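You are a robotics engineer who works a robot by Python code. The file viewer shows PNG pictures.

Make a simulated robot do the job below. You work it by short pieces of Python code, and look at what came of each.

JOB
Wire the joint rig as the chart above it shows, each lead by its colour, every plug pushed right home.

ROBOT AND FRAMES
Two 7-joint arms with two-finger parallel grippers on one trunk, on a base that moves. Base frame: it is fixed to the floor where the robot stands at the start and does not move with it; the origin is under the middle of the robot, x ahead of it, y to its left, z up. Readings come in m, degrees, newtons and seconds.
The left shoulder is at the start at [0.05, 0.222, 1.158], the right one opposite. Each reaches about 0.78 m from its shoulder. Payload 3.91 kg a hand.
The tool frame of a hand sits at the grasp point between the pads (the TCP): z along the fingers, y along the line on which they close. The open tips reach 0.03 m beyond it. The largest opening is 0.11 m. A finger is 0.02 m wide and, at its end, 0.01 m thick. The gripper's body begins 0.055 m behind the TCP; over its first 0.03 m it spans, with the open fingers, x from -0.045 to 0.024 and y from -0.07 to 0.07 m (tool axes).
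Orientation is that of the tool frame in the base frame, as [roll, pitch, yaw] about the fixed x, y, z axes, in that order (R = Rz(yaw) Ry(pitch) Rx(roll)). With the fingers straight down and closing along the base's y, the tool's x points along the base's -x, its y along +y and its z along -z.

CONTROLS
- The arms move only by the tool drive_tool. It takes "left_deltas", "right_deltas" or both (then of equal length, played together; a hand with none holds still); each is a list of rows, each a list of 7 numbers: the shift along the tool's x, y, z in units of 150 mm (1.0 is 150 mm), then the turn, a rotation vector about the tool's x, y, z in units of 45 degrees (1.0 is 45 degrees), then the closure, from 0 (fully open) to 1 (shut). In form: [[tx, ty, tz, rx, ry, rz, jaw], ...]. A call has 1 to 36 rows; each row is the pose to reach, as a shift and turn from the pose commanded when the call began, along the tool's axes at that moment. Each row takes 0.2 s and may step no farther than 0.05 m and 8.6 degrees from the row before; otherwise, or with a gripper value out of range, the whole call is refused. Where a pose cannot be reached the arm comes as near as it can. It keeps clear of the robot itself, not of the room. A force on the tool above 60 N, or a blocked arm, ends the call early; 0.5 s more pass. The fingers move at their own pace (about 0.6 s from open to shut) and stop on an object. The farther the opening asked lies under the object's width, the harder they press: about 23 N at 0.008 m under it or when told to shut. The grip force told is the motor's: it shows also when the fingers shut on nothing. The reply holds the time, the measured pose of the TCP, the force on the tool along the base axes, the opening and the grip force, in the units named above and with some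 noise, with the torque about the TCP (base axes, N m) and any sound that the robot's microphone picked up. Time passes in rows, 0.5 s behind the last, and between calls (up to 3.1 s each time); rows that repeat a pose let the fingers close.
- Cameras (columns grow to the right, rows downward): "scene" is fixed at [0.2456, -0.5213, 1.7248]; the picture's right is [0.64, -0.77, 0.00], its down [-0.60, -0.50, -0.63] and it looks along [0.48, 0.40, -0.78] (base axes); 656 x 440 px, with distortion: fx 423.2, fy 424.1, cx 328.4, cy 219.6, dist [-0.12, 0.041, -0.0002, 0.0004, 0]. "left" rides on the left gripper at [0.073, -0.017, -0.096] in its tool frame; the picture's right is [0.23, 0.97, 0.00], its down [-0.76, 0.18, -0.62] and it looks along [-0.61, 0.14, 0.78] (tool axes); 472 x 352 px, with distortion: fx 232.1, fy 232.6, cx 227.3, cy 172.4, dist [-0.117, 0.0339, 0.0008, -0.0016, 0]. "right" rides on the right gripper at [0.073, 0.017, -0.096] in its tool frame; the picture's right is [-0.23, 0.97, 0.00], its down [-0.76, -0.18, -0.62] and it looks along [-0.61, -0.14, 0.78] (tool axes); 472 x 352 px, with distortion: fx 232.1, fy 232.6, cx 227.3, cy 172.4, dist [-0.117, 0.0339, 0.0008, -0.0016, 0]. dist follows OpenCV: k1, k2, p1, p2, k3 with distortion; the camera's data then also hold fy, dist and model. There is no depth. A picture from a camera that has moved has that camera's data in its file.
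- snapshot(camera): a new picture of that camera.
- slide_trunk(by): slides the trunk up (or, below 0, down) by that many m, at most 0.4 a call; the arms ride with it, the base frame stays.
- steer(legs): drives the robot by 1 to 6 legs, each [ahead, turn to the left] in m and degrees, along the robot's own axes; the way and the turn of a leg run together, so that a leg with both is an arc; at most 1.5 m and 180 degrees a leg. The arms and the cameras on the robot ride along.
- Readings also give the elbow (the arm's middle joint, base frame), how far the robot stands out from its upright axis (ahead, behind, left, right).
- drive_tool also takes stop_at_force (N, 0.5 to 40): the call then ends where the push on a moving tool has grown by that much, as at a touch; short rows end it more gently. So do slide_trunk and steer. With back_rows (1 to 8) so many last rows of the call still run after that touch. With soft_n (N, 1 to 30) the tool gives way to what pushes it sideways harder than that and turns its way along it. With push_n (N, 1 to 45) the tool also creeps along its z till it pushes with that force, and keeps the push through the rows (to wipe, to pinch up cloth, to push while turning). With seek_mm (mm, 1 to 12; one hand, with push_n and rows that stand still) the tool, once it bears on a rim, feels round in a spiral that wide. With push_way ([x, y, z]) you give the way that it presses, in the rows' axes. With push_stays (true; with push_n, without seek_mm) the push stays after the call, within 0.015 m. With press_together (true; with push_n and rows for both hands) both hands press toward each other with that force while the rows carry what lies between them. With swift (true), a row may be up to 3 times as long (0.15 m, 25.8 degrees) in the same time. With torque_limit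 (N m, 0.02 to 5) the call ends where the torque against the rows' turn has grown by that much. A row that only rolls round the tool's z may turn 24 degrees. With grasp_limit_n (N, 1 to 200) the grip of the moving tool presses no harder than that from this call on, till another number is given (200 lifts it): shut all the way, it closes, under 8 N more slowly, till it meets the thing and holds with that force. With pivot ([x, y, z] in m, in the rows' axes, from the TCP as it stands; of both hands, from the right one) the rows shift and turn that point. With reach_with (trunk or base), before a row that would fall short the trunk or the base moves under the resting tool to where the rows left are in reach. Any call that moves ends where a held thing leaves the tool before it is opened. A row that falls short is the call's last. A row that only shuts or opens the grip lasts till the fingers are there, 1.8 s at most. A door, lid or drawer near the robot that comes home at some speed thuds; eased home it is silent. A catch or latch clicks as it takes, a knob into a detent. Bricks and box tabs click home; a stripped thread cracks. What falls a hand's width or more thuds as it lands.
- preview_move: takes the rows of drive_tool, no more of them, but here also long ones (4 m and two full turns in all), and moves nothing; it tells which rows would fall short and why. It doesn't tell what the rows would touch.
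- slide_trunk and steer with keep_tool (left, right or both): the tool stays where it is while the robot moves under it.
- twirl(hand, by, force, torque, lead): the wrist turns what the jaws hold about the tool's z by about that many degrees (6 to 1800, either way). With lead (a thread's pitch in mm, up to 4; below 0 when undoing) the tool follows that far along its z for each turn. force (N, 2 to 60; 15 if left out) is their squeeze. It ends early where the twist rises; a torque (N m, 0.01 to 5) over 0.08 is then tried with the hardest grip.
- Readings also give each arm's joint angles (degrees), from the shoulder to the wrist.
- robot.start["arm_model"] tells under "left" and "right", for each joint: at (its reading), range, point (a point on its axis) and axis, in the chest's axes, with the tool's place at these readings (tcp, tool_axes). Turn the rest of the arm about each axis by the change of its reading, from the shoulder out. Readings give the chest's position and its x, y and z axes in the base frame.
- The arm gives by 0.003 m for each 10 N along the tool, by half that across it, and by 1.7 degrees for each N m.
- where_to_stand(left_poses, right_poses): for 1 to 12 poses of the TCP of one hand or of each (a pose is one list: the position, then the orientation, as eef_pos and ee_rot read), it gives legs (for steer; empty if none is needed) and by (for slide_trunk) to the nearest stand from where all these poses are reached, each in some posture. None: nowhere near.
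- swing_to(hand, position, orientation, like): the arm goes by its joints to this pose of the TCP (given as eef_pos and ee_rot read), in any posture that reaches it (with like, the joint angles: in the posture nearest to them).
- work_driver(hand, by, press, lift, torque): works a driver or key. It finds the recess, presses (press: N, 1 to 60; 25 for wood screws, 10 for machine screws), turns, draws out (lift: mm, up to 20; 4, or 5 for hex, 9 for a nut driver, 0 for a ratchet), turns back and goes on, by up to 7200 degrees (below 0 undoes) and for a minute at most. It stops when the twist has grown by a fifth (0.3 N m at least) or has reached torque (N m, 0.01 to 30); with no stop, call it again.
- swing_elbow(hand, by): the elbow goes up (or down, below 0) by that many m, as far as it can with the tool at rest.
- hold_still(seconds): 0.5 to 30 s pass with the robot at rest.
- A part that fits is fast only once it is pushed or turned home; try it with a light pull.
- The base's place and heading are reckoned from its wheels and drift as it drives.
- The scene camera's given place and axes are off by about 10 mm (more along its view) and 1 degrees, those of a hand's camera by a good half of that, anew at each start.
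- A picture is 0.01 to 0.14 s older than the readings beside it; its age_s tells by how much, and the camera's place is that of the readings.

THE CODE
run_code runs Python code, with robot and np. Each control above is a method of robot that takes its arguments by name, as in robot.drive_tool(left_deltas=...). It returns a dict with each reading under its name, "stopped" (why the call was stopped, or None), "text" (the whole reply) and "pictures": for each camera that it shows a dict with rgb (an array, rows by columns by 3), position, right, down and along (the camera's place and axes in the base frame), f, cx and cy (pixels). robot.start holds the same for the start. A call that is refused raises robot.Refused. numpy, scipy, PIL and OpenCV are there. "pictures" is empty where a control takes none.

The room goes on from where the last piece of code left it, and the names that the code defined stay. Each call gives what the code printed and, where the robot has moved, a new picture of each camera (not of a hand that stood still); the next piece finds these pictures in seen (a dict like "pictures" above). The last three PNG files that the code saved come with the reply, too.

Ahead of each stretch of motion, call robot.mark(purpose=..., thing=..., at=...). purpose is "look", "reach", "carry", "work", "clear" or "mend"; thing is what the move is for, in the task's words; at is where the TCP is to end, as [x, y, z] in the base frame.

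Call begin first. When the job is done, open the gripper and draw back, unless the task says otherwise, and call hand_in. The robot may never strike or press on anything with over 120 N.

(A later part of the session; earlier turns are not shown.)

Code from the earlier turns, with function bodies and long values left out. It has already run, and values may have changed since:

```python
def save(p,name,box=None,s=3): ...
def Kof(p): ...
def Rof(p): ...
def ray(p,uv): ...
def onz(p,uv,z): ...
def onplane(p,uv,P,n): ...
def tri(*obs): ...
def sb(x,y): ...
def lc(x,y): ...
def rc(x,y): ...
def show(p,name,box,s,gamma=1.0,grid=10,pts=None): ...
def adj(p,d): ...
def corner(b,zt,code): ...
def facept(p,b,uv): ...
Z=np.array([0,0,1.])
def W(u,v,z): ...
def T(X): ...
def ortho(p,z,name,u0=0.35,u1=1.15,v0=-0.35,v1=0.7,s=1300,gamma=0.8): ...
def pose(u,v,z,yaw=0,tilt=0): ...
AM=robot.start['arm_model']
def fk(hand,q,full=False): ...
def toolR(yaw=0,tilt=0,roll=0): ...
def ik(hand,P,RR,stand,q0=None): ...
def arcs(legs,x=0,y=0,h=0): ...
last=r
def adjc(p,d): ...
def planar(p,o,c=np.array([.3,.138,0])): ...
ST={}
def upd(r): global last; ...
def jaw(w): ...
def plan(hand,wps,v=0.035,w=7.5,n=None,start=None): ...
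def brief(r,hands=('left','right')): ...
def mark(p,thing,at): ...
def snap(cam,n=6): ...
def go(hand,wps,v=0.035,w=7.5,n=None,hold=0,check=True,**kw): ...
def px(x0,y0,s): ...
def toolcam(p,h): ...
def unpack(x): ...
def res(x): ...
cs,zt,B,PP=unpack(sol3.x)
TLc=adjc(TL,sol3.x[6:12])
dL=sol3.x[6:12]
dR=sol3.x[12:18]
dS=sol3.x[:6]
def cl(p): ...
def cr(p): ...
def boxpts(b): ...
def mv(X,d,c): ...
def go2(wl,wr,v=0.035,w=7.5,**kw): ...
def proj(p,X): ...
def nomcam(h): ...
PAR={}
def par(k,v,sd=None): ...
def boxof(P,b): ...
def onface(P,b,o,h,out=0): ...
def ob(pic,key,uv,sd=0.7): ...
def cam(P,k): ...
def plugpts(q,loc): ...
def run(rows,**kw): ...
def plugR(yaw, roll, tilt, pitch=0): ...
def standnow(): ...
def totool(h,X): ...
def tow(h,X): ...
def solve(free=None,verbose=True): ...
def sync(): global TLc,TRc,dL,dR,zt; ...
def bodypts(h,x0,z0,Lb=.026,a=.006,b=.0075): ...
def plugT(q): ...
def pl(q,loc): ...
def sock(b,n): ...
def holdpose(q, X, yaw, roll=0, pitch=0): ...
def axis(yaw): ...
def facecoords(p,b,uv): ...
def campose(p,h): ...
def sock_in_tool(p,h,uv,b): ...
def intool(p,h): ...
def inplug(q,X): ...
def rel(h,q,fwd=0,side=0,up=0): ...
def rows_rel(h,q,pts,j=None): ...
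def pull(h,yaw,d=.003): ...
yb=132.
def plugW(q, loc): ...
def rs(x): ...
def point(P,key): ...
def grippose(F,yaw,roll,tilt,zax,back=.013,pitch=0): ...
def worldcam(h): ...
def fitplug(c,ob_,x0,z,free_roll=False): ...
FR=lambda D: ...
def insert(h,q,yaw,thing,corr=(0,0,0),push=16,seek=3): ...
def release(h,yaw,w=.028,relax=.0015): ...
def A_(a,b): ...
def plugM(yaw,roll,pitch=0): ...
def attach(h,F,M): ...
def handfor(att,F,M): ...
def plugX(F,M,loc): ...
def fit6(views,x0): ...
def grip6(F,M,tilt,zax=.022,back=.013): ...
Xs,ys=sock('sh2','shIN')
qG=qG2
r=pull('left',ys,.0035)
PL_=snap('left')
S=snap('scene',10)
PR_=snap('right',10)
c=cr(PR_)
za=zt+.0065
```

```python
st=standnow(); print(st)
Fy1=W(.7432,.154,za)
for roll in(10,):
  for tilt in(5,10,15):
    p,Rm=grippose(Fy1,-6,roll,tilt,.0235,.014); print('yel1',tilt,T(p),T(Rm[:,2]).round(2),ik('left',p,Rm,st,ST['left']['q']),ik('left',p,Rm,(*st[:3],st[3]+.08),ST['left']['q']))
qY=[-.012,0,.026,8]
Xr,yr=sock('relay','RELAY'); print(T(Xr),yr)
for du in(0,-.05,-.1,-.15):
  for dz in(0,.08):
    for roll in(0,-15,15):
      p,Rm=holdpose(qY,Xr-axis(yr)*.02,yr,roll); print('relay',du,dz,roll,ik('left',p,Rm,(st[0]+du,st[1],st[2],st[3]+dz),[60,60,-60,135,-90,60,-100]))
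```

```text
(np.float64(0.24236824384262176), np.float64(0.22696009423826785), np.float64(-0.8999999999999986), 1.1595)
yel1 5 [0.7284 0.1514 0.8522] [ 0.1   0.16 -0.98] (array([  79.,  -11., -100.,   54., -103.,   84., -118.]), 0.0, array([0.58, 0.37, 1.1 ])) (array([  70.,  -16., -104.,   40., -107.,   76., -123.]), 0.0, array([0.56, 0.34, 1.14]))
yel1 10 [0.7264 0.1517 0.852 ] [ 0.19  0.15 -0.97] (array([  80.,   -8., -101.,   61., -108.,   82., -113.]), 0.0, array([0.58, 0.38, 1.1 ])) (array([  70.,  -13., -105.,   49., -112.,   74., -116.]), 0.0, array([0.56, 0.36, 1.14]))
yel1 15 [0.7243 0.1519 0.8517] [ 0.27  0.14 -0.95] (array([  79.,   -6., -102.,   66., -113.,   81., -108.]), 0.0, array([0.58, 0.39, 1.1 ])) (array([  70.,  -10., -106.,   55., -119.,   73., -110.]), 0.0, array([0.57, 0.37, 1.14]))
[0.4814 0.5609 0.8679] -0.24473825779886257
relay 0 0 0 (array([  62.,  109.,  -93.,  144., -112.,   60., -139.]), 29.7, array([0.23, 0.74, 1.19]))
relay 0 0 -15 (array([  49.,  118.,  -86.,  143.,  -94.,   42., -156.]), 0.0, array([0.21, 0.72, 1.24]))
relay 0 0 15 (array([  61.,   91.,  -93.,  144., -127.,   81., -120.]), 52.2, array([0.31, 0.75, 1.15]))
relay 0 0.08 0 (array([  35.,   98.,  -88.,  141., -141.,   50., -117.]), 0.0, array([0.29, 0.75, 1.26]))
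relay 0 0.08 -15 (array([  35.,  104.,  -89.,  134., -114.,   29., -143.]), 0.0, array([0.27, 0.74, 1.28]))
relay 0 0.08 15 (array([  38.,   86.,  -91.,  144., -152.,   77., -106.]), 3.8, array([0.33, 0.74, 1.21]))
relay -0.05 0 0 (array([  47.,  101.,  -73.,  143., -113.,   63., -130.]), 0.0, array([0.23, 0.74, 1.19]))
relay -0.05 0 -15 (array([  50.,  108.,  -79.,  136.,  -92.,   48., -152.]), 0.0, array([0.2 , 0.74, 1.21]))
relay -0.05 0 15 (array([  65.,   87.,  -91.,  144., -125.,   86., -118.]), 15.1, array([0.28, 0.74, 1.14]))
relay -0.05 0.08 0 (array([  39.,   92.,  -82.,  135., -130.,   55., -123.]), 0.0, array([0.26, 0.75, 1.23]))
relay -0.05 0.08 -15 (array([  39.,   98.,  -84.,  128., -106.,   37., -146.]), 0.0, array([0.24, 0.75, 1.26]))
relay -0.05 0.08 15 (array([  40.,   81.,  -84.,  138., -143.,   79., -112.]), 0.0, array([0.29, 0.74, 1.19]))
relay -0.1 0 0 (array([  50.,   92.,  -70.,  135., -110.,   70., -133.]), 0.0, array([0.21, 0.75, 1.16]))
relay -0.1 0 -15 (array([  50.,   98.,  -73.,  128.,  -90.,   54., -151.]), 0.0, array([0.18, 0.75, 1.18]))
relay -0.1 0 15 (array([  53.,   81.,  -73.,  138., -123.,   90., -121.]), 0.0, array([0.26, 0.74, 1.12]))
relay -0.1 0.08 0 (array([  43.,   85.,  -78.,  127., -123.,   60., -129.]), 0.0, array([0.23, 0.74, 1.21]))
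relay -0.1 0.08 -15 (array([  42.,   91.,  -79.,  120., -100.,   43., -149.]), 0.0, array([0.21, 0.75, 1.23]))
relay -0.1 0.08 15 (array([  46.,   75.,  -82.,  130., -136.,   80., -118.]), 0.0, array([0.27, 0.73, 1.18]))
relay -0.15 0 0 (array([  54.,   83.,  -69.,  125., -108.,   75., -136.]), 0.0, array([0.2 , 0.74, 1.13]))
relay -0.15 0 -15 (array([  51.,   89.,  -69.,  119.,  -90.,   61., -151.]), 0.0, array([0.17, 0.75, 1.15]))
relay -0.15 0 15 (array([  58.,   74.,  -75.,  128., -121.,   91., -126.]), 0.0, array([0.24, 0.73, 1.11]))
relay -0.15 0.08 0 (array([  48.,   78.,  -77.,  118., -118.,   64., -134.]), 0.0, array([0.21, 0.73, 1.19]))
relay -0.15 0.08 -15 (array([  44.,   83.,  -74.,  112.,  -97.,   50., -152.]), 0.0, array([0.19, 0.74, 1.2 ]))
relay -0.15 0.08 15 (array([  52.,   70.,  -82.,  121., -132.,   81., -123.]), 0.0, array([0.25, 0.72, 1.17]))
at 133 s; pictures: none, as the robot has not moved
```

```python
c=cs(S)
for n,pp,z in[('front',(357.4,211),.012),('rear',(355.7,219.6),.012),('rel',(354.5,223.8),.006),('c1',(352.5,232),.003),('c2',(350,244),.003)]: print(n,T(onz(c,pp,zt+z)))
for yaw in(30,40):
  for tilt,roll in((10,0),(10,6),(15,6)):
    p,Rm=grippose(W(.872,.14,zt+.006),yaw,roll,tilt,.0225); print(yaw,tilt,roll,T(p),ik('right',p,Rm,st,[100,10,-100,60,-80,90,-150]))
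Xb,yb=sock('ctrl2','BUS'); p,Rm=holdpose(qG,Xb-axis(yb)*.02,yb); print(ik('right',p,Rm,st,[100,10,-100,60,-80,90,-150]))
print(ST['right']['q'])
for yaw in(0,20):
    print(ik('right',W(.76,-.10,1.05),plugR(yaw,0,10),st,[100,10,-100,60,-80,90,-150]))
```

```text
Traceback (most recent call last):
  File "code93", line 2, in <module>
    c=cs(S)
TypeError: 'dict' object is not callable
at 133 s; pictures: none, as the robot has not moved
```

```python
c=adjc(S,dS); print(c['position']-cs['position'])
CS=lambda p:adjc(p,dS)
for n,pp,z in[('front',(357.4,211),.012),('rear',(355.7,219.6),.012),('rel',(354.5,223.8),.006),('c1',(352.5,232),.003),('c2',(350,244),.003)]: print(n,T(onz(c,pp,zt+z)))
for yaw in(30,40):
  for tilt,roll in((10,0),(10,6),(15,6)):
    p,Rm=grippose(W(.872,.14,zt+.006),yaw,roll,tilt,.0225); print(yaw,tilt,roll,T(p),ik('right',p,Rm,st,[100,10,-100,60,-80,90,-150]))
Xb,yb=sock('ctrl2','BUS'); p,Rm=holdpose(qG,Xb-axis(yb)*.02,yb); print(ik('right',p,Rm,st,[100,10,-100,60,-80,90,-150]))
print(ST['right']['q'])
for yaw in(0,20):
    print(ik('right',W(.76,-.10,1.05),plugR(yaw,0,10),st,[100,10,-100,60,-80,90,-150]))
```

```text
Traceback (most recent call last):
  File "code94", line 2, in <module>
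    c=adjc(S,dS); print(c['position']-cs['position'])
                                      ~~^^^^^^^^^^^^
KeyError: 'position'
at 133 s; pictures: none, as the robot has not moved
```

```python
print(dS,dL,dR); print(PAR.keys()); print([PAR[k] for k in PAR if 'cam' in k or k in('S','L','R')])
CS=lambda p:adjc(p,dS); c=CS(S)
for n,pp,z in[('front',(357.4,211),.012),('rear',(355.7,219.6),.012),('rel',(354.5,223.8),.006),('c1',(352.5,232),.003),('c2',(350,244),.003)]: print(n,T(onz(c,pp,zt+z)))
for yaw in(30,40):
  for tilt,roll in((10,0),(10,6),(15,6)):
    p,Rm=grippose(W(.872,.14,zt+.006),yaw,roll,tilt,.0225); print(yaw,tilt,roll,T(p),ik('right',p,Rm,st,[100,10,-100,60,-80,90,-150]))
Xb,yb=sock('ctrl2','BUS'); p,Rm=holdpose(qG,Xb-axis(yb)*.02,yb); print(ik('right',p,Rm,st,[100,10,-100,60,-80,90,-150]))
print(ST['right']['q'])
for yaw in(0,20):
    print(ik('right',W(.76,-.10,1.05),plugR(yaw,0,10),st,[100,10,-100,60,-80,90,-150]))
```

```text
[ 0.0026 -0.001  -0.005  -0.0108  0.0132 -0.0096] [-0.0037  0.002  -0.0012 -0.0027  0.0024 -0.0061] [ 0.0004 -0.0032  0.01   -0.0062  0.0008  0.0004]
dict_keys(['mS', 'mL', 'mR', 'st0', 'zt', 'fing', 'dim_relay', 'pos_relay', 'dim_pack', 'pos_pack', 'dim_ctrl', 'pos_ctrl', 'dim_sh', 'pos_sh', 'dim_el', 'pos_el', 'pos_sh2', 'pos_pack2', 'hs', 'so_BUS', 'so_V24', 'so_STOP', 'so_PACK', 'so_elIN', 'so_shIN', 'so_shOUT', 'so_RELAY', 'pt_blue1', 'pt_blue2', 'pt_red1', 'pt_red2', 'pt_yel1', 'pt_yel2', 'pt_gr1', 'pt_gr2', 'pt_x1', 'pt_x2', 'pt_b0', 'pt_b1', 'pt_b2', 'pt_b3', 'pt_b4', 'pt_b5', 'pt_b6', 'pt_b7', 'pt_tc', 'n_L', 'n_R', 'n_L1', 'n_R1', 'n_L2', 'n_L3', 'n_L4', 'n_L7', 'n_L8', 'n_L9', 'n_L10', 'n_L11', 'n_L12', 'pt_rel1', 'n_R15', 'n_L15', 'n_L13', 'pl_b1', 'pos_ctrl2', 'n_R18', 'n_R28', 'n_R29', 'n_L30', 'n_R27', 'n_L21', 'n_R23',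 'n_L23'])
[]
front [0.8672 0.1527 0.8345]
rear [0.8464 0.1304 0.8345]
rel [0.8386 0.124  0.8285]
c1 [0.8201 0.1058 0.8255]
c2 [0.7929 0.077  0.8255]
30 10 0 [0.8587 0.1323 0.8509] (array([  81.,    9., -101.,   46.,  -90.,   65., -172.]), 11.7, array([ 0.58, -0.03,  1.11]))
30 10 6 [0.8599 0.1303 0.8508] (array([  79.,   13.,  -96.,   49.,  -90.,   65., -172.]), 24.6, array([ 0.58, -0.05,  1.1 ]))
30 15 6 [0.8582 0.1294 0.8505] (array([  79.,   15.,  -96.,   52.,  -90.,   60., -172.]), 14.7, array([ 0.57, -0.06,  1.1 ]))
40 10 0 [0.8602 0.1301 0.8509] (array([  84.,   13., -106.,   57.,  -90.,   60., -172.]), 38.5, array([ 0.58, -0.05,  1.13]))
40 10 6 [0.8618 0.1283 0.8508] (array([  82.,   16., -101.,   58.,  -90.,   62., -172.]), 54.1, array([ 0.58, -0.06,  1.12]))
40 15 6 [0.8602 0.1271 0.8505] (array([  82.,   18., -102.,   61.,  -90.,   57., -172.]), 46.0, array([ 0.57, -0.08,  1.12]))
(array([  84.,   13., -101.,  114., -111.,   82.,  -81.]), 0.0, array([ 0.58, -0.05,  1.13]))
[114.0, 31.1, -105.5, 71.4, -69.8, 94.2, 27.2]
(array([ 106.,   54.,  -99.,   86.,  -86.,   86., -150.]), 0.0, array([ 0.47, -0.23,  1.21]))
(array([ 105.,   55.,  -98.,   84.,  -83.,   86., -172.]), 0.0, array([ 0.47, -0.23,  1.21]))
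at 133 s; pictures: none, as the robot has not moved
```

```python
S=snap('scene',8); c=CS(S); cR=cr(PR_)
show(S,'s.png',(255,140,315,250),9,0.8,10)
o,d1=ray(c,(279.3,185)); _,d2=ray(c,(280.6,217)); nn=np.cross(d1,d2)
for uv in[(10,143),(60,154),(95,157.5),(120,160.5),(141,163),(161,169)]: print(uv,T(onplane(cR,uv,o,nn)))
```

```text
(10, 143) [0.7129 0.3023 0.9494]
(60, 154) [0.6865 0.2491 0.9414]
(95, 157.5) [0.6678 0.2125 0.9268]
(120, 160.5) [0.6532 0.1838 0.9166]
(141, 163) [0.6402 0.1581 0.9074]
(161, 169) [0.6265 0.1302 0.9068]
at 133 s; pictures: s.png
```

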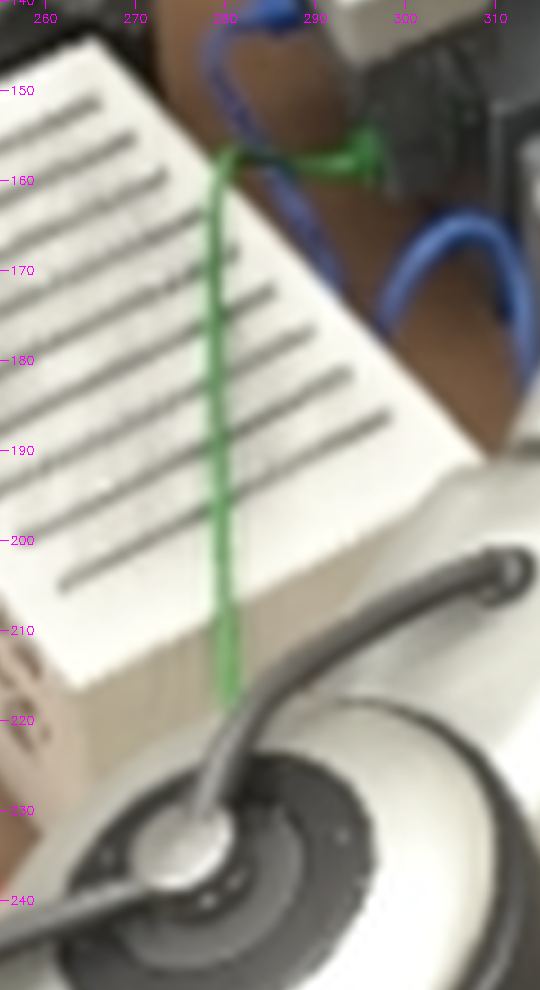

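```python
pl0,Rl0=ST['left']['p'].copy(),ST['left']['R'].copy()
mark('clear','green plug in shoulder IN',pl0+Z*.09)
release('left',ys,.027)
pl0,Rl0=ST['left']['p'].copy(),ST['left']['R'].copy()
pg,Rg=grippose(Fy1+W(0,-.002,0),-7,9,6,.0235,.014)
ph=pg-Rg[:,2]*.055
wl=[(pl0-axis(ys)*.008+Z*.05,Rl0,jaw(.027)),(W(.805,.375,1.0),plugR(-6,0,7),jaw(.027)),(W(.745,.20,1.0),plugR(-7,7,6),jaw(.028)),(pg-Rg[:,2]*.10,Rg,jaw(.028)),(ph,Rg,jaw(.028))]
wr=[(W(.765,-.07,1.08),plugR(-80,0,5),jaw(.034)),(W(.76,-.11,1.05),plugR(10,0,10),jaw(.034))]
a=plan('left',wl,v=.024); b=plan('right',wr,v=.03,w=8.2); print(len(a),len(b))
n=max(len(a),len(b)); a=plan('left',wl,v=.024,n=n); b=plan('right',wr,v=.03,w=8.2,n=n); print(len(a),len(b))
print(robot.preview_move(left_deltas=a,right_deltas=b)['text'])
```

```text
t 133.6 stopped None
left uvz [0.8257 0.3878 0.8934] yaw -6.3 tilt 7.0 roll 0.4 F [-0.  -0.2  0.5] M [-0.04 -0.03 -0.01] open 0.0269 grip 0.0 q [83.2, 26.4, -93.9, 64.9, -96.9, 75.6, -145.4]
  | left joints allow a turn about the tool's z of: [20.0, -320.0]
20 24
24 24
right hand would fall short: row 24 (row 24: joint 3, 7 at its end (1 is at the shoulder); short by 0.001 m and 16.0 degrees; another posture of the arm reaches the last pose; with reach_with the robot looks for a place from which the rows are in reach)
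at 134 s; pictures: scene, left
```

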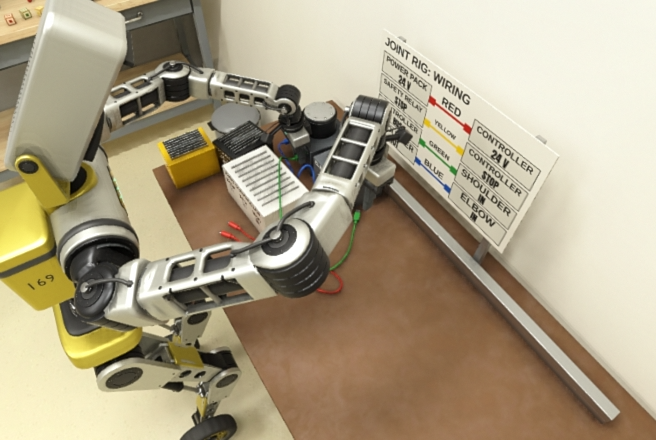

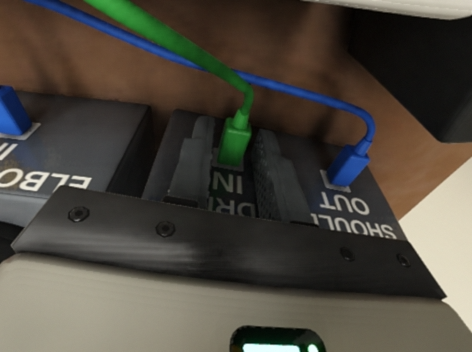

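```python
wr=[(W(.765,-.06,1.08),plugR(-100,0,5),jaw(.034)),(W(.76,-.11,1.05),plugR(-30,0,10),jaw(.034))]
a=plan('left',wl,v=.024); b=plan('right',wr,v=.03,w=8.2)
n=max(len(a),len(b)); a=plan('left',wl,v=.024,n=n); b=plan('right',wr,v=.03,w=8.2,n=n); print(len(a),len(b))
t=robot.preview_move(left_deltas=a,right_deltas=b)['text']; print(t)
if t.startswith('every'):
    mark('reach','first yellow plug',ph)
    r=run({'left':a,'right':b})
    S=snap('scene'); PL_=snap('left',8); PR_=snap('right')
    show(PL_,'l.png',(0,0,472,352),2.2,0.8,20)
    CY=lambda F,yaw:plugX(F,plugM(yaw,0,0),[(.0137,0,0),(0,0,0),(0,.0065,0),(0,-.0065,0),(-.0285,.0065,0),(-.0285,-.0065,0),(-.0395,0,0)])
    show(PL_,'l2.png',(160,60,280,170),9,0.8,10,pts=proj(worldcam('left'),CY(Fy1,-12.8)))
```

```text
20 20
every row is in reach
t 138.1 stopped None
left uvz [0.7226 0.142  0.9048] yaw -7.8 tilt 5.8 roll 8.7 F [ 0.9 -0.7  0.5] M [0.02 0.02 0.04] open 0.0282 grip 0.2 q [85.9, -8.9, -98.7, 60.2, -98.7, 86.3, -115.8]
right uvz [ 0.7589 -0.1107  1.0504] yaw -29.9 tilt 10.1 roll -0.1 F [-0.9 -0.3 -0.9] M [ 0.03 -0.02  0.01] open 0.0331 grip 0.0 q [107.7, 52.1, -101.7, 84.4, -88.3, 88.5, -119.8]
  | left joints allow a turn about the tool's z of: [50.0, -290.0]
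  | right joints allow a turn about the tool's z of: [290.0, -50.0]
at 138 s; pictures: scene, right, left, l.png, l2.png
```

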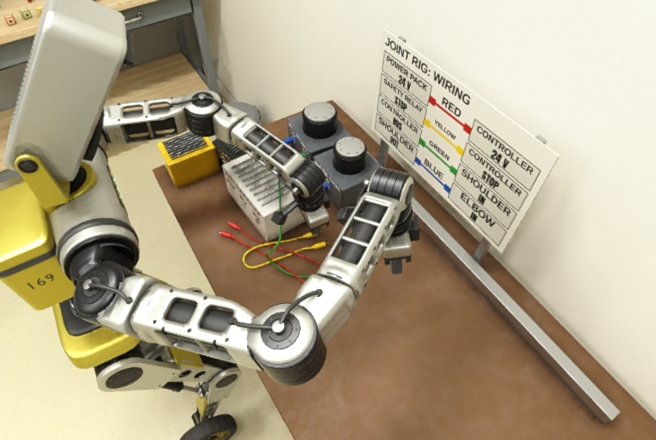

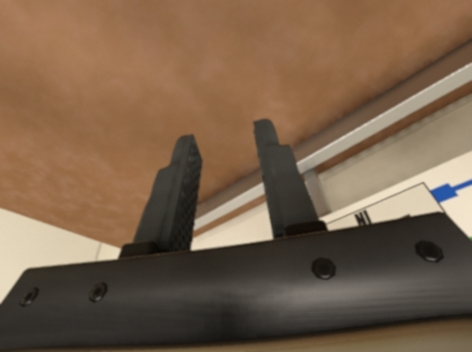

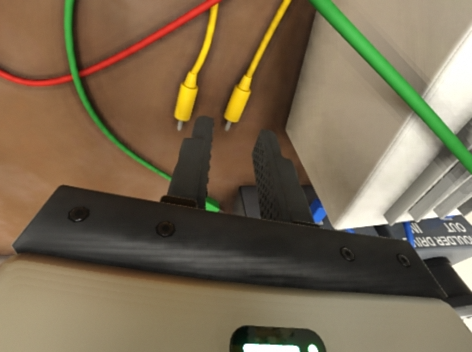

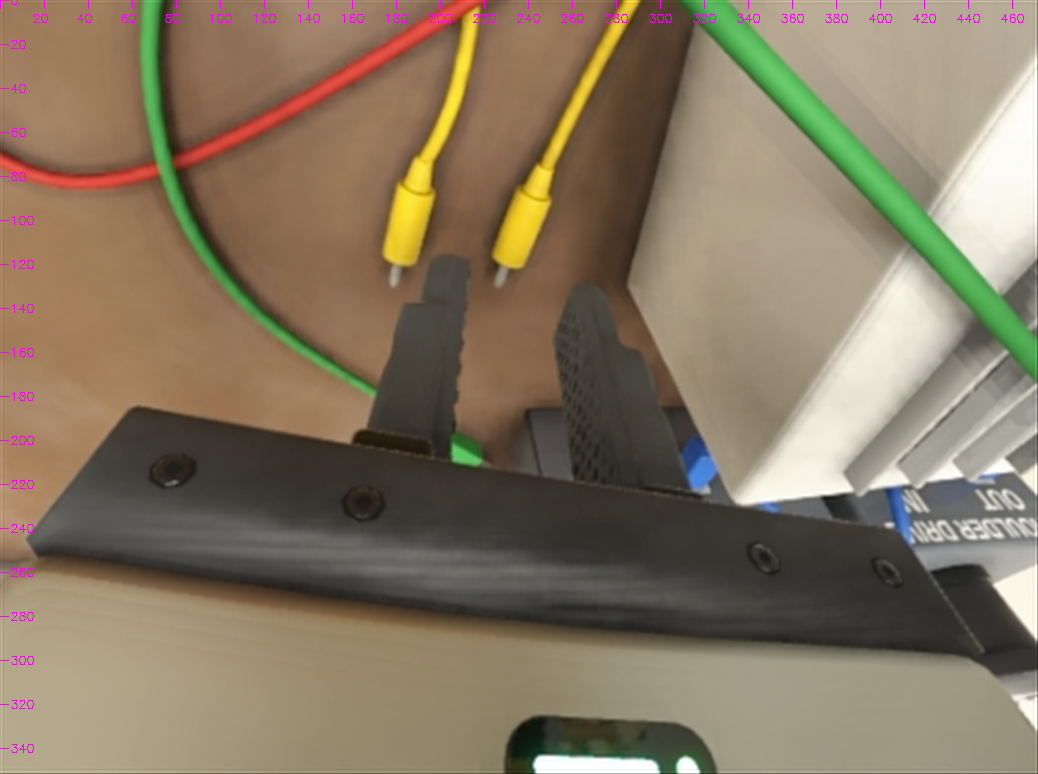

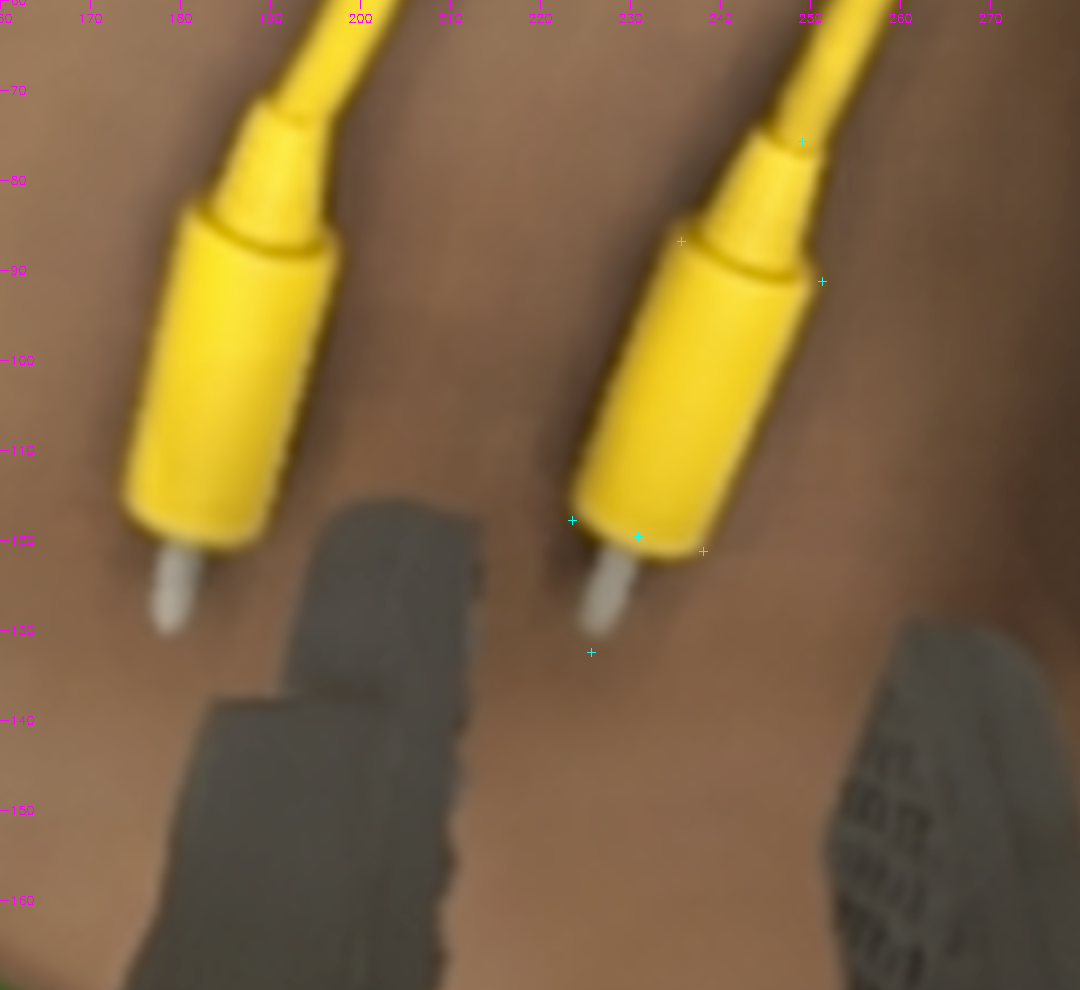

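```python
wc=worldcam('left')
print('corner',T(onz(wc,(285,130),zt)),T(onz(wc,(315,5),zt)),'top',T(onz(wc,(335,227),zt+.106)),T(onz(wc,(472,27),zt+.106)))
for n,pp in dict(tip=(226.3,129.8),front=(231,117.6),rear=(242.5,88.3),rel=(247.8,75.7)).items(): print(n,T(onz(wc,pp,za)))
Fy1=W(.7413,.1542,za)
def clear_ctrl(p,Rm):
    pts=np.array([(x,.054,z) for x in(-.045,.024) for z in np.linspace(-.055,-.085,7)])@Rm.T+p; t=np.array([T(x) for x in pts]); t=t[t[:,2]<.931]
    return (0.199+(t[:,0]-.618)*.0647-t[:,1]).min()
def lowest(p,Rm,w):
    pts=np.array([(.0016+x,s*(w/2+y),.028) for x in(-.007,.007) for s in(-1,1) for y in(0,.008)])@Rm.T+p; return pts[:,2].min()-zt
for yaw in(-7,-3):
  for lean in(4,6,8):
    for off in(.002,.004):
      p,Rm=grippose(Fy1+W(0,-off,0),yaw,lean,4,.0245,.015); print(yaw,lean,off,round(clear_ctrl(p,Rm),4),round(lowest(p,Rm,.024),4),round(lowest(p,Rm,.013),4))
```

```text
corner [0.7569 0.2084 0.8225] [0.6551 0.2005 0.8225] top [0.7535 0.2083 0.9285] [0.6427 0.1996 0.9285]
tip [0.7538 0.1513 0.829 ]
front [0.7413 0.1538 0.829 ]
rear [0.7149 0.1594 0.829 ]
rel [0.7048 0.1618 0.829 ]
-7 4 0.002 -0.0009 0.0011 0.0015
-7 4 0.004 0.0011 0.0011 0.0015
-7 6 0.002 0.0019 0.0005 0.001
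-7 6 0.004 0.0039 0.0005 0.001
-7 8 0.002 0.0048 -0.0002 0.0005
-7 8 0.004 0.0068 -0.0002 0.0005
-3 4 0.002 0.0015 0.0011 0.0015
-3 4 0.004 0.0035 0.0011 0.0015
-3 6 0.002 0.0044 0.0005 0.001
-3 6 0.004 0.0064 0.0005 0.001
-3 8 0.002 0.0073 -0.0002 0.0005
-3 8 0.004 0.0093 -0.0002 0.0005
at 138 s; pictures: none, as the robot has not moved
```

```python
pg,Rg=grippose(Fy1+W(0,-.0042,0),-4,6,4,.0245,.015)
print(T(pg),clear_ctrl(pg,Rg),lowest(pg,Rg,.027))
mark('reach','first yellow plug',pg)
r=go('left',[(pg-Rg[:,2]*.02,Rg,jaw(.027)),(pg,Rg,jaw(.027))],v=.014)
PL_=snap('left',4)
show(PL_,'l2.png',(170,70,290,190),8,0.8,10)
```

```text
[0.726  0.1485 0.8534] 0.005955180986168512 0.0002941336091055735
t 139.7 stopped None
left uvz [0.7267 0.1493 0.8539] yaw -4.5 tilt 4.0 roll 6.2 F [ 1.4 -0.4  1.7] M [-0.01  0.05  0.  ] open 0.0272 grip 0.0 q [80.0, -8.6, -100.5, 55.8, -99.8, 80.8, -116.2]
  | left joints allow a turn about the tool's z of: [50.0, -290.0]
at 140 s; pictures: scene, left, l2.png
```

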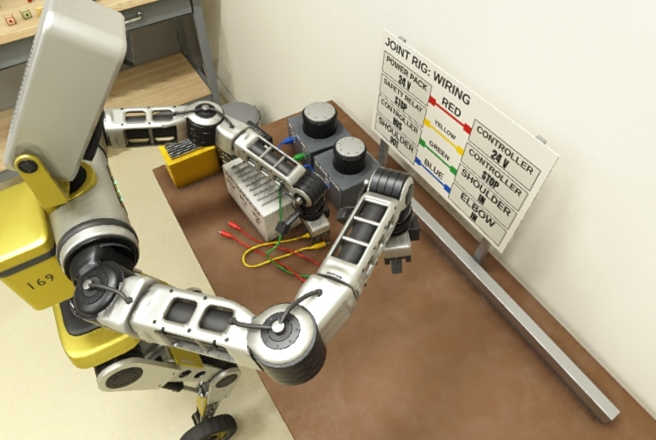

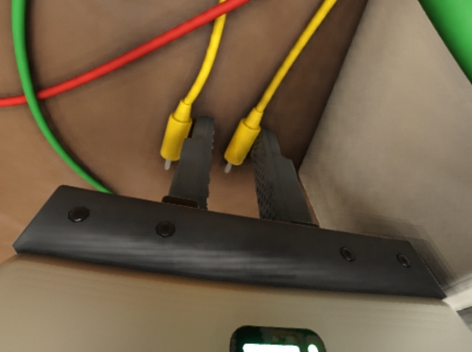

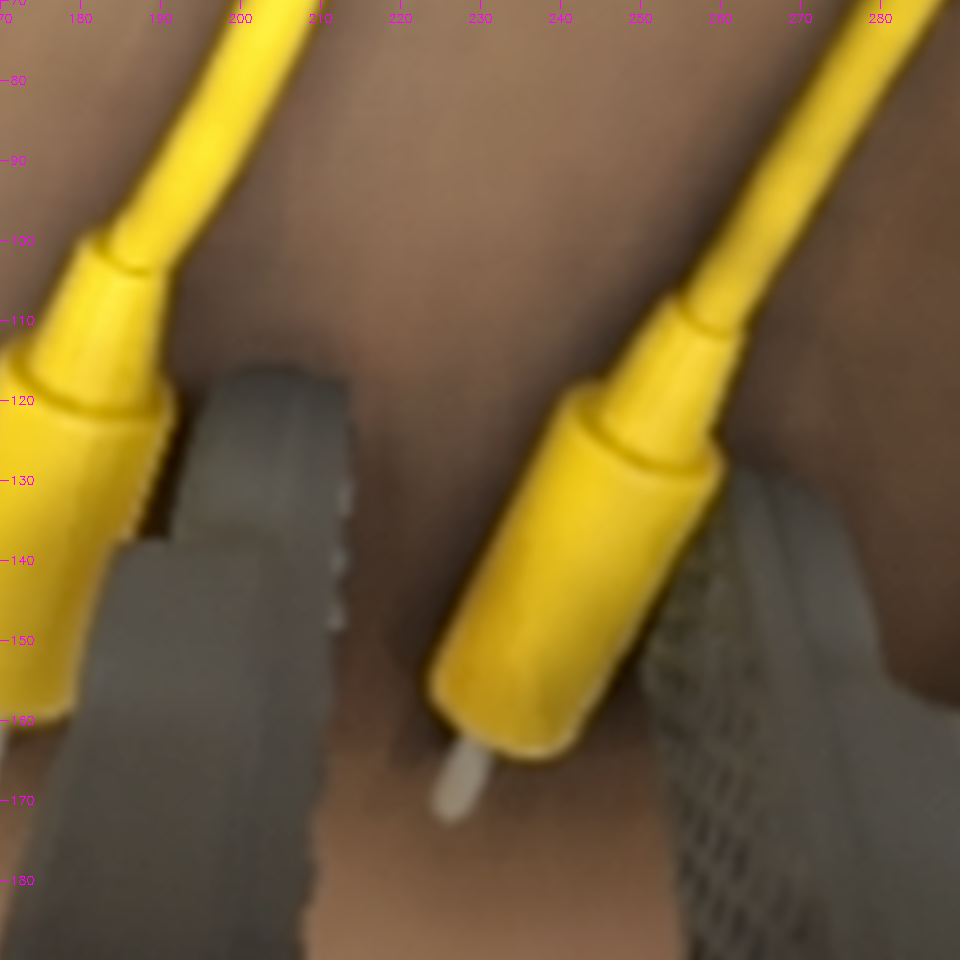

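```python
r=run({'left':[[0,0,0,0,0,0,1.0]]*2})
print(T(r['left_mean force']))
PL_=snap('left',6)
qY=[-.0134,0,.0245,4]
CYL=[(.0125,0,0),(0,.0065,0),(0,-.0065,0),(0,0,.0065),(-.027,.0065,0),(-.027,-.0065,0),(-.027,0,.0065),(-.0375,0,0)]
show(PL_,'l2.png',(195,90,275,190),10,0.8,10,pts=proj(TLc,pl(qY,CYL)))
```

```text
t 140.6 stopped None
left uvz [0.7267 0.1494 0.8538] yaw -4.5 tilt 4.0 roll 6.2 F [-0.7  0.8 -0.5] M [0.02 0.01 0.02] open 0.0118 grip 23.3 q [80.0, -8.6, -100.5, 55.8, -99.9, 80.8, -116.2]
  | left joints allow a turn about the tool's z of: [50.0, -290.0]
[0.2112 0.2504 0.38  ]
at 141 s; pictures: scene, left, l2.png
```

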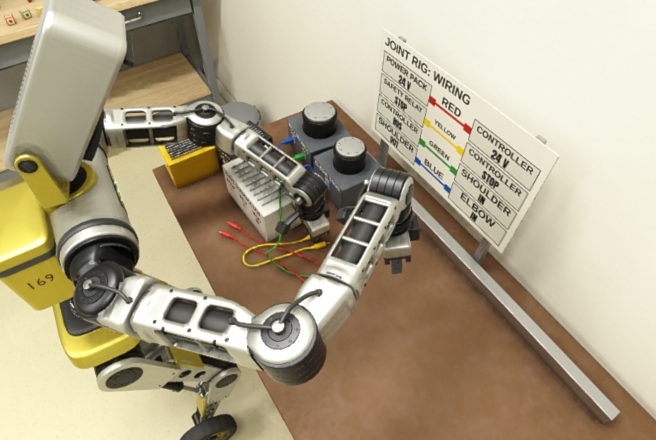

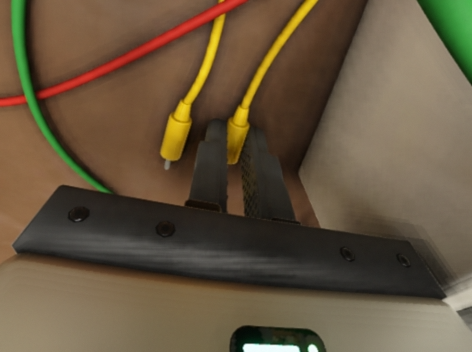

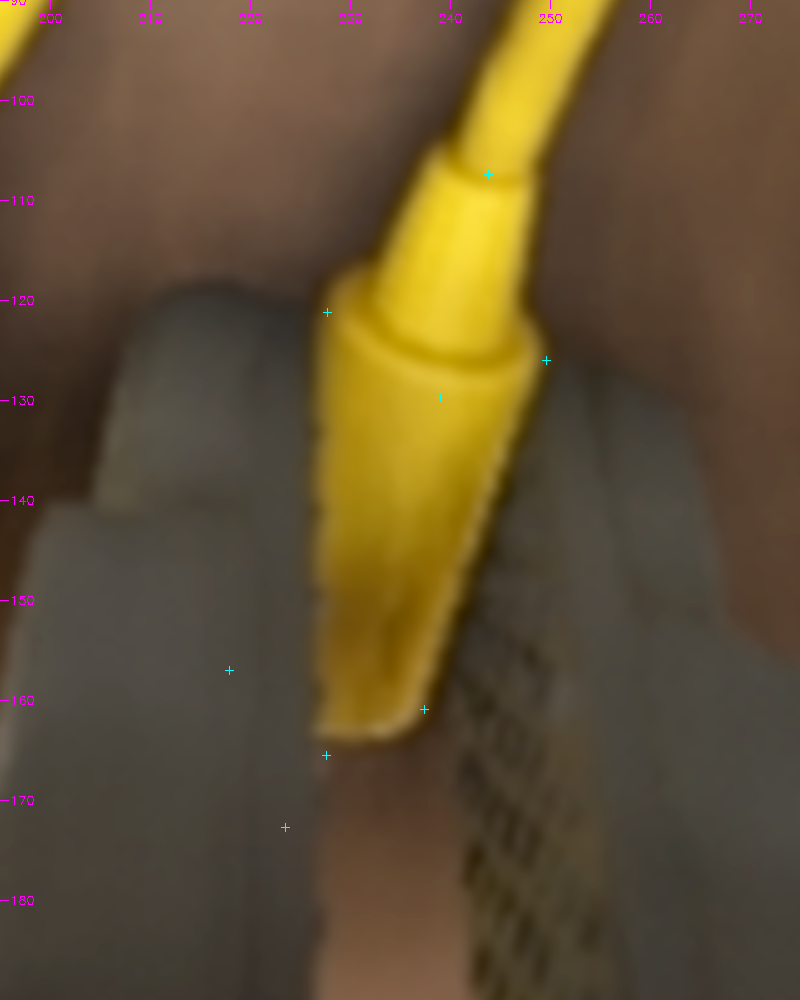

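```python
qY=[-.0125,0,.0248,4]
mark('carry','first yellow plug',W(.76,.17,1.10))
print(last['trunk travel left (down, up)'])
oldL=dict(ST['left']); oldR=dict(ST['right'])
r=upd(robot.slide_trunk(by=0.075)); brief(r)
wl=[(W(.745,.15,.99),plugR(-5,4,14),None),(W(.765,.16,1.10),plugR(-8,0,32),None)]
r=go('left',wl,v=.022)
S=snap('scene',8); PL_=snap('left',4)
show(S,'s.png',(190,130,390,320),5,0.8,20)
show(PL_,'l.png',(0,0,472,352),2.2,0.8,20)
```

```text
[-0.402, 0.081]
t 142.0 stopped None
left uvz [0.7251 0.148  0.9272] yaw -4.5 tilt 4.0 roll 6.2 F [-0.1 -0.8  0.9] M [-0.01 -0.01  0.  ] open 0.0118 grip 22.9 q [80.1, -8.6, -100.5, 55.8, -99.8, 80.7, -116.2]
right uvz [ 0.7588 -0.11    1.1241] yaw -30.1 tilt 10.1 roll -0.0 F [ 0.4 -1.  -0.7] M [0.   0.   0.01] open 0.0331 grip 0.1 q [108.8, 51.9, -103.4, 84.4, -87.5, 87.7, -119.6]
t 144.7 stopped None
left uvz [0.7659 0.1613 1.1008] yaw -7.9 tilt 32.3 roll -0.1 F [-0.2  0.2 -1.1] M [ 0.   -0.03  0.  ] open 0.0118 grip 23.3 q [99.0, 6.1, -96.1, 84.9, -111.9, 76.4, -103.8]
  | left joints allow a turn about the tool's z of: [70.0, -300.0]
at 145 s; pictures: scene, right, left, s.png, l.png
```

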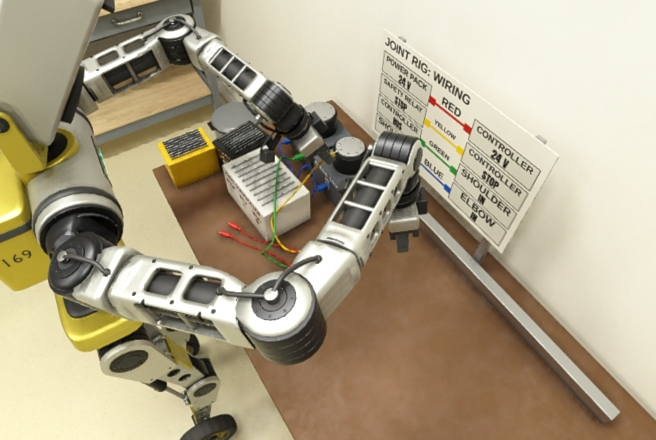

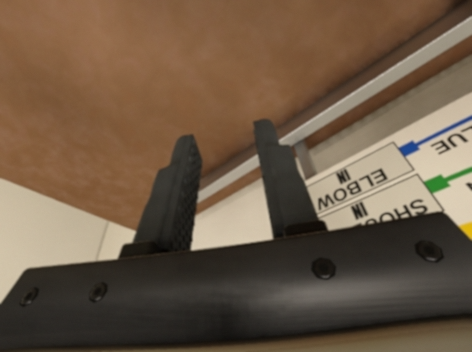

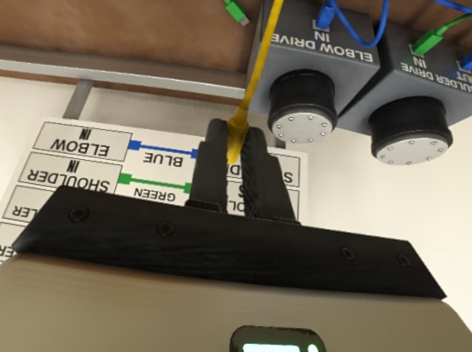

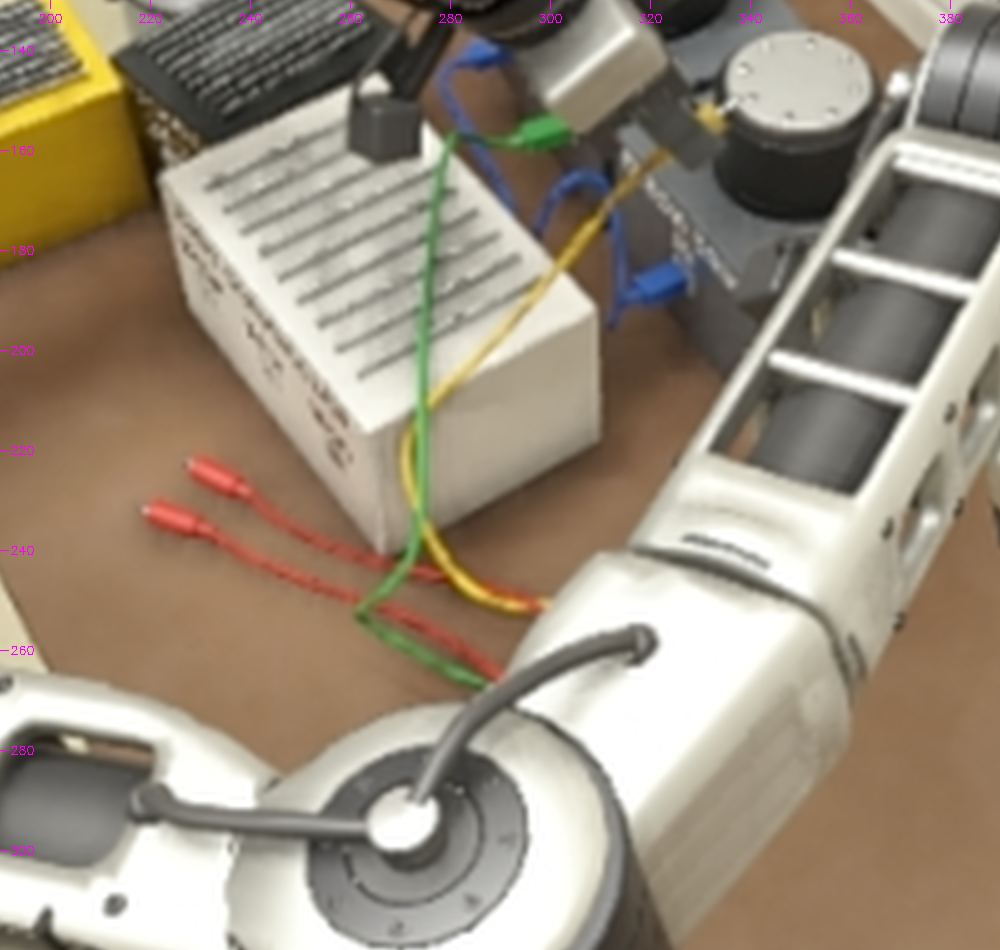

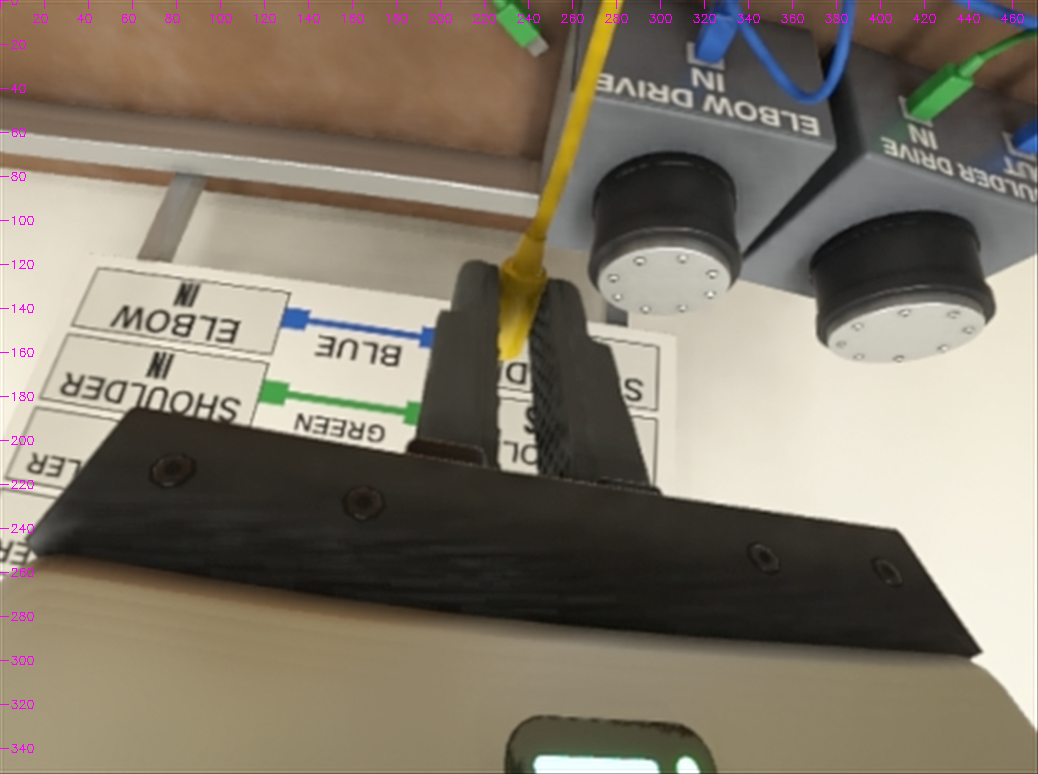

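```python
wl=[(W(.735,.17,1.19),plugR(-12,-5,40),None),(W(.66,.19,1.25),plugR(-20,-15,40),None)]
mark('carry','first yellow plug',wl[-1][0])
r=go('left',wl,v=.02)
S=snap('scene',8)
show(S,'s.png',(190,100,390,320),4.5,0.8,20)
```

```text
t 147.4 stopped None
left uvz [0.6595 0.1906 1.2507] yaw -7.7 tilt 38.3 roll -15.0 F [-0.9 -0.3  0.5] M [ 0.01 -0.02  0.01] open 0.0118 grip 23.2 q [109.4, 24.8, -78.4, 113.5, -100.9, 76.7, -99.5]
  | left joints allow a turn about the tool's z of: [70.0, -290.0]
at 148 s; pictures: scene, left, s.png
```

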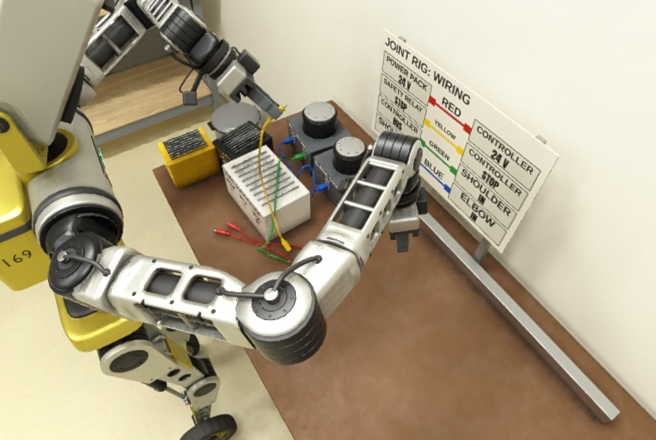

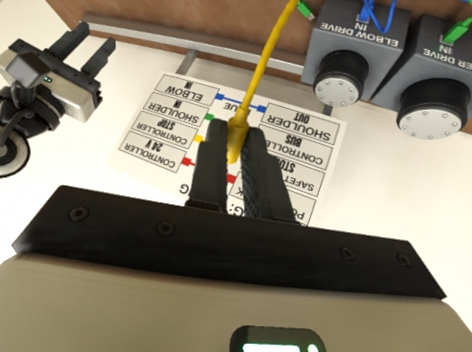

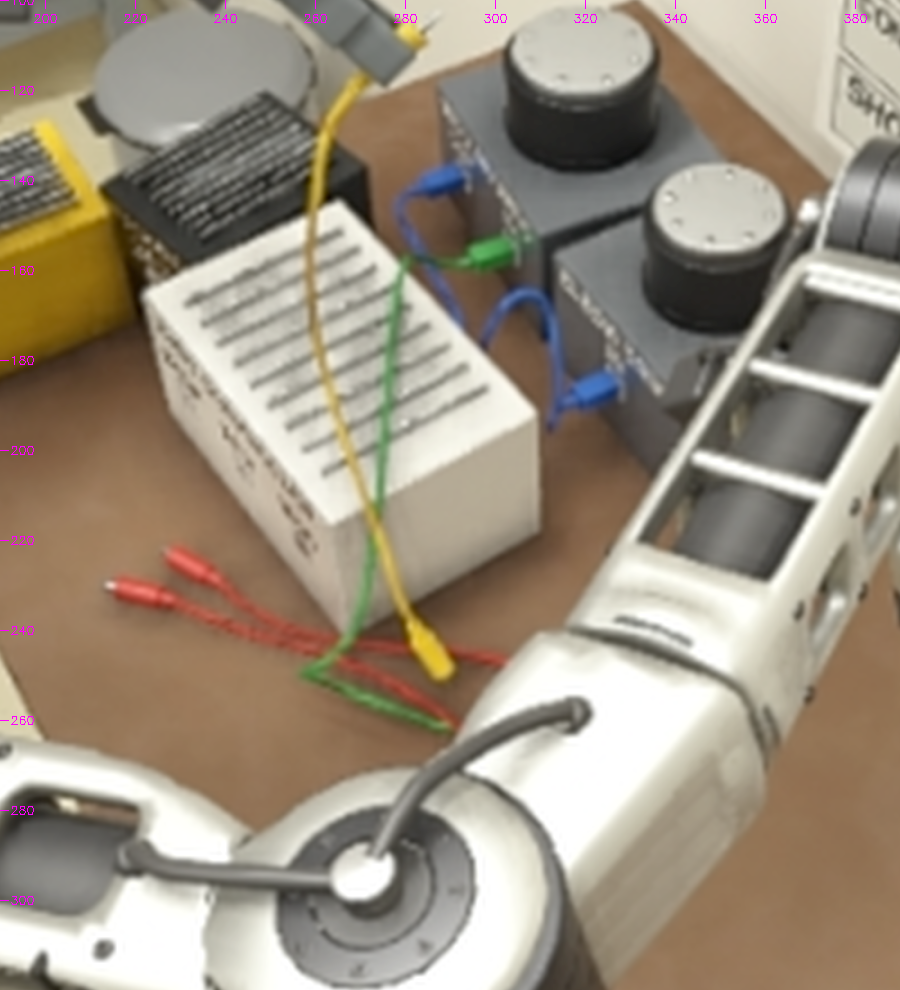

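```python
c=CS(S)
show(S,'s.png',(205,195,315,275),9,0.8,10)
for z in(.83,.85,.87,.89,.91): print(z,T(onz(c,(286,245),z)))
for n,pp in dict(r1tip=(213.5,230),r1front=(215.5,230.5),r1rear=(224.5,232.3),r2tip=(226.5,222.5),r2front=(228,223.3),r2rear=(235.5,226.7)).items(): print(n,T(onz(c,pp,za)))
print(T(tow('left',pl(qY,[(-.0375,0,0)]))[0]))
```

```text
0.83 [0.648  0.1577 0.83  ]
0.85 [0.6425 0.1448 0.85  ]
0.87 [0.637 0.132 0.87 ]
0.89 [0.6315 0.1192 0.89  ]
0.91 [0.6259 0.1064 0.91  ]
r1tip [0.5057 0.3009 0.829 ]
r1front [0.5096 0.2965 0.829 ]
r1rear [0.528  0.2786 0.829 ]
r2tip [0.5457 0.3061 0.829 ]
r2front [0.5481 0.3014 0.829 ]
r2rear [0.5608 0.2804 0.829 ]
[0.6523 0.1839 1.2184]
at 148 s; pictures: s.png
```

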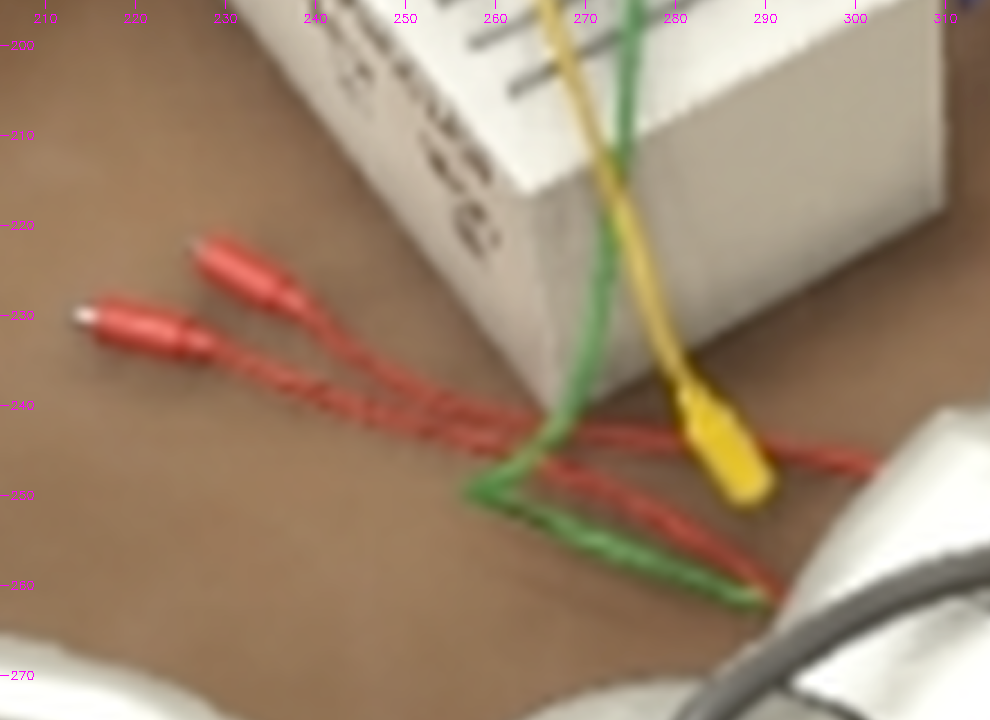

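```python
def handR(a,zdir,t=0):
    # hand for a plug whose axis is a (base), fingers as near as can be along zdir, in-hand tilt t
    a=a/np.linalg.norm(a); n=zdir-a*(zdir@a); n/=np.linalg.norm(n); t=np.radians(t)
    z=n*np.cos(t)+a*np.sin(t); x=-a*np.cos(t)+n*np.sin(t); return np.c_[x,np.cross(z,x),z]
aY=W(.3,-.35,-.88); Rc=handR(aY,W(0,1,-.3),6); print(T(Rc[:,0]),T(Rc[:,2]))
Py=W(.640,.138,.955)
pc=Py-Rc[:,2]*.13
wl=[(ST['left']['p']+Z*.09,ST['left']['R'],None)]
wr=[(pc,Rc,jaw(.04))]
print(T(pc),ik('right',pc,Rc,standnow(),ST['right']['q']),ik('right',Py-Rc[:,2]*.022,Rc,standnow(),ST['right']['q']))
mark('reach','second yellow plug',pc)
r=go2(wl,wr,v=.025)
S=snap('scene',8); PR_=snap('right',8)
show(S,'s.png',(190,100,390,320),4.5,0.8,20)
show(PR_,'r.png',(0,0,472,352),2.2,0.8,20)
```

```text
[-0.2977  0.4478  0.8431] [ 0.0566  0.8899 -0.4527]
[0.6326 0.0223 1.0138] (array([  78.,   73., -102.,  105.,  -27.,   48., -115.]), 0.0, array([ 0.39, -0.28,  1.21])) (array([  64.,   58.,  -93.,  105.,  -39.,   34., -106.]), 0.0, array([ 0.44, -0.24,  1.16]))
t 151.2 stopped None
left uvz [0.6595 0.1908 1.3414] yaw -7.5 tilt 38.3 roll -15.0 F [-1.1 -0.6 -1.1] M [0.03 0.03 0.  ] open 0.0118 grip 22.8 q [117.3, 21.4, -71.6, 101.4, -90.7, 83.5, -107.2]
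right uvz [0.6327 0.0212 1.014 ] yaw -56.9 tilt -57.3 roll 16.6 F [-0.3 -0.   0.5] M [-0.02  0.    0.01] open 0.0399 grip 0.0 q [73.7, 72.6, -96.5, 104.1, -29.8, 49.6, -112.7]
  | left joints allow a turn about the tool's z of: [60.0, -280.0]
  | right joints allow a turn about the tool's z of: [300.0, -60.0]
at 151 s; pictures: scene, right, left, s.png, r.png
```

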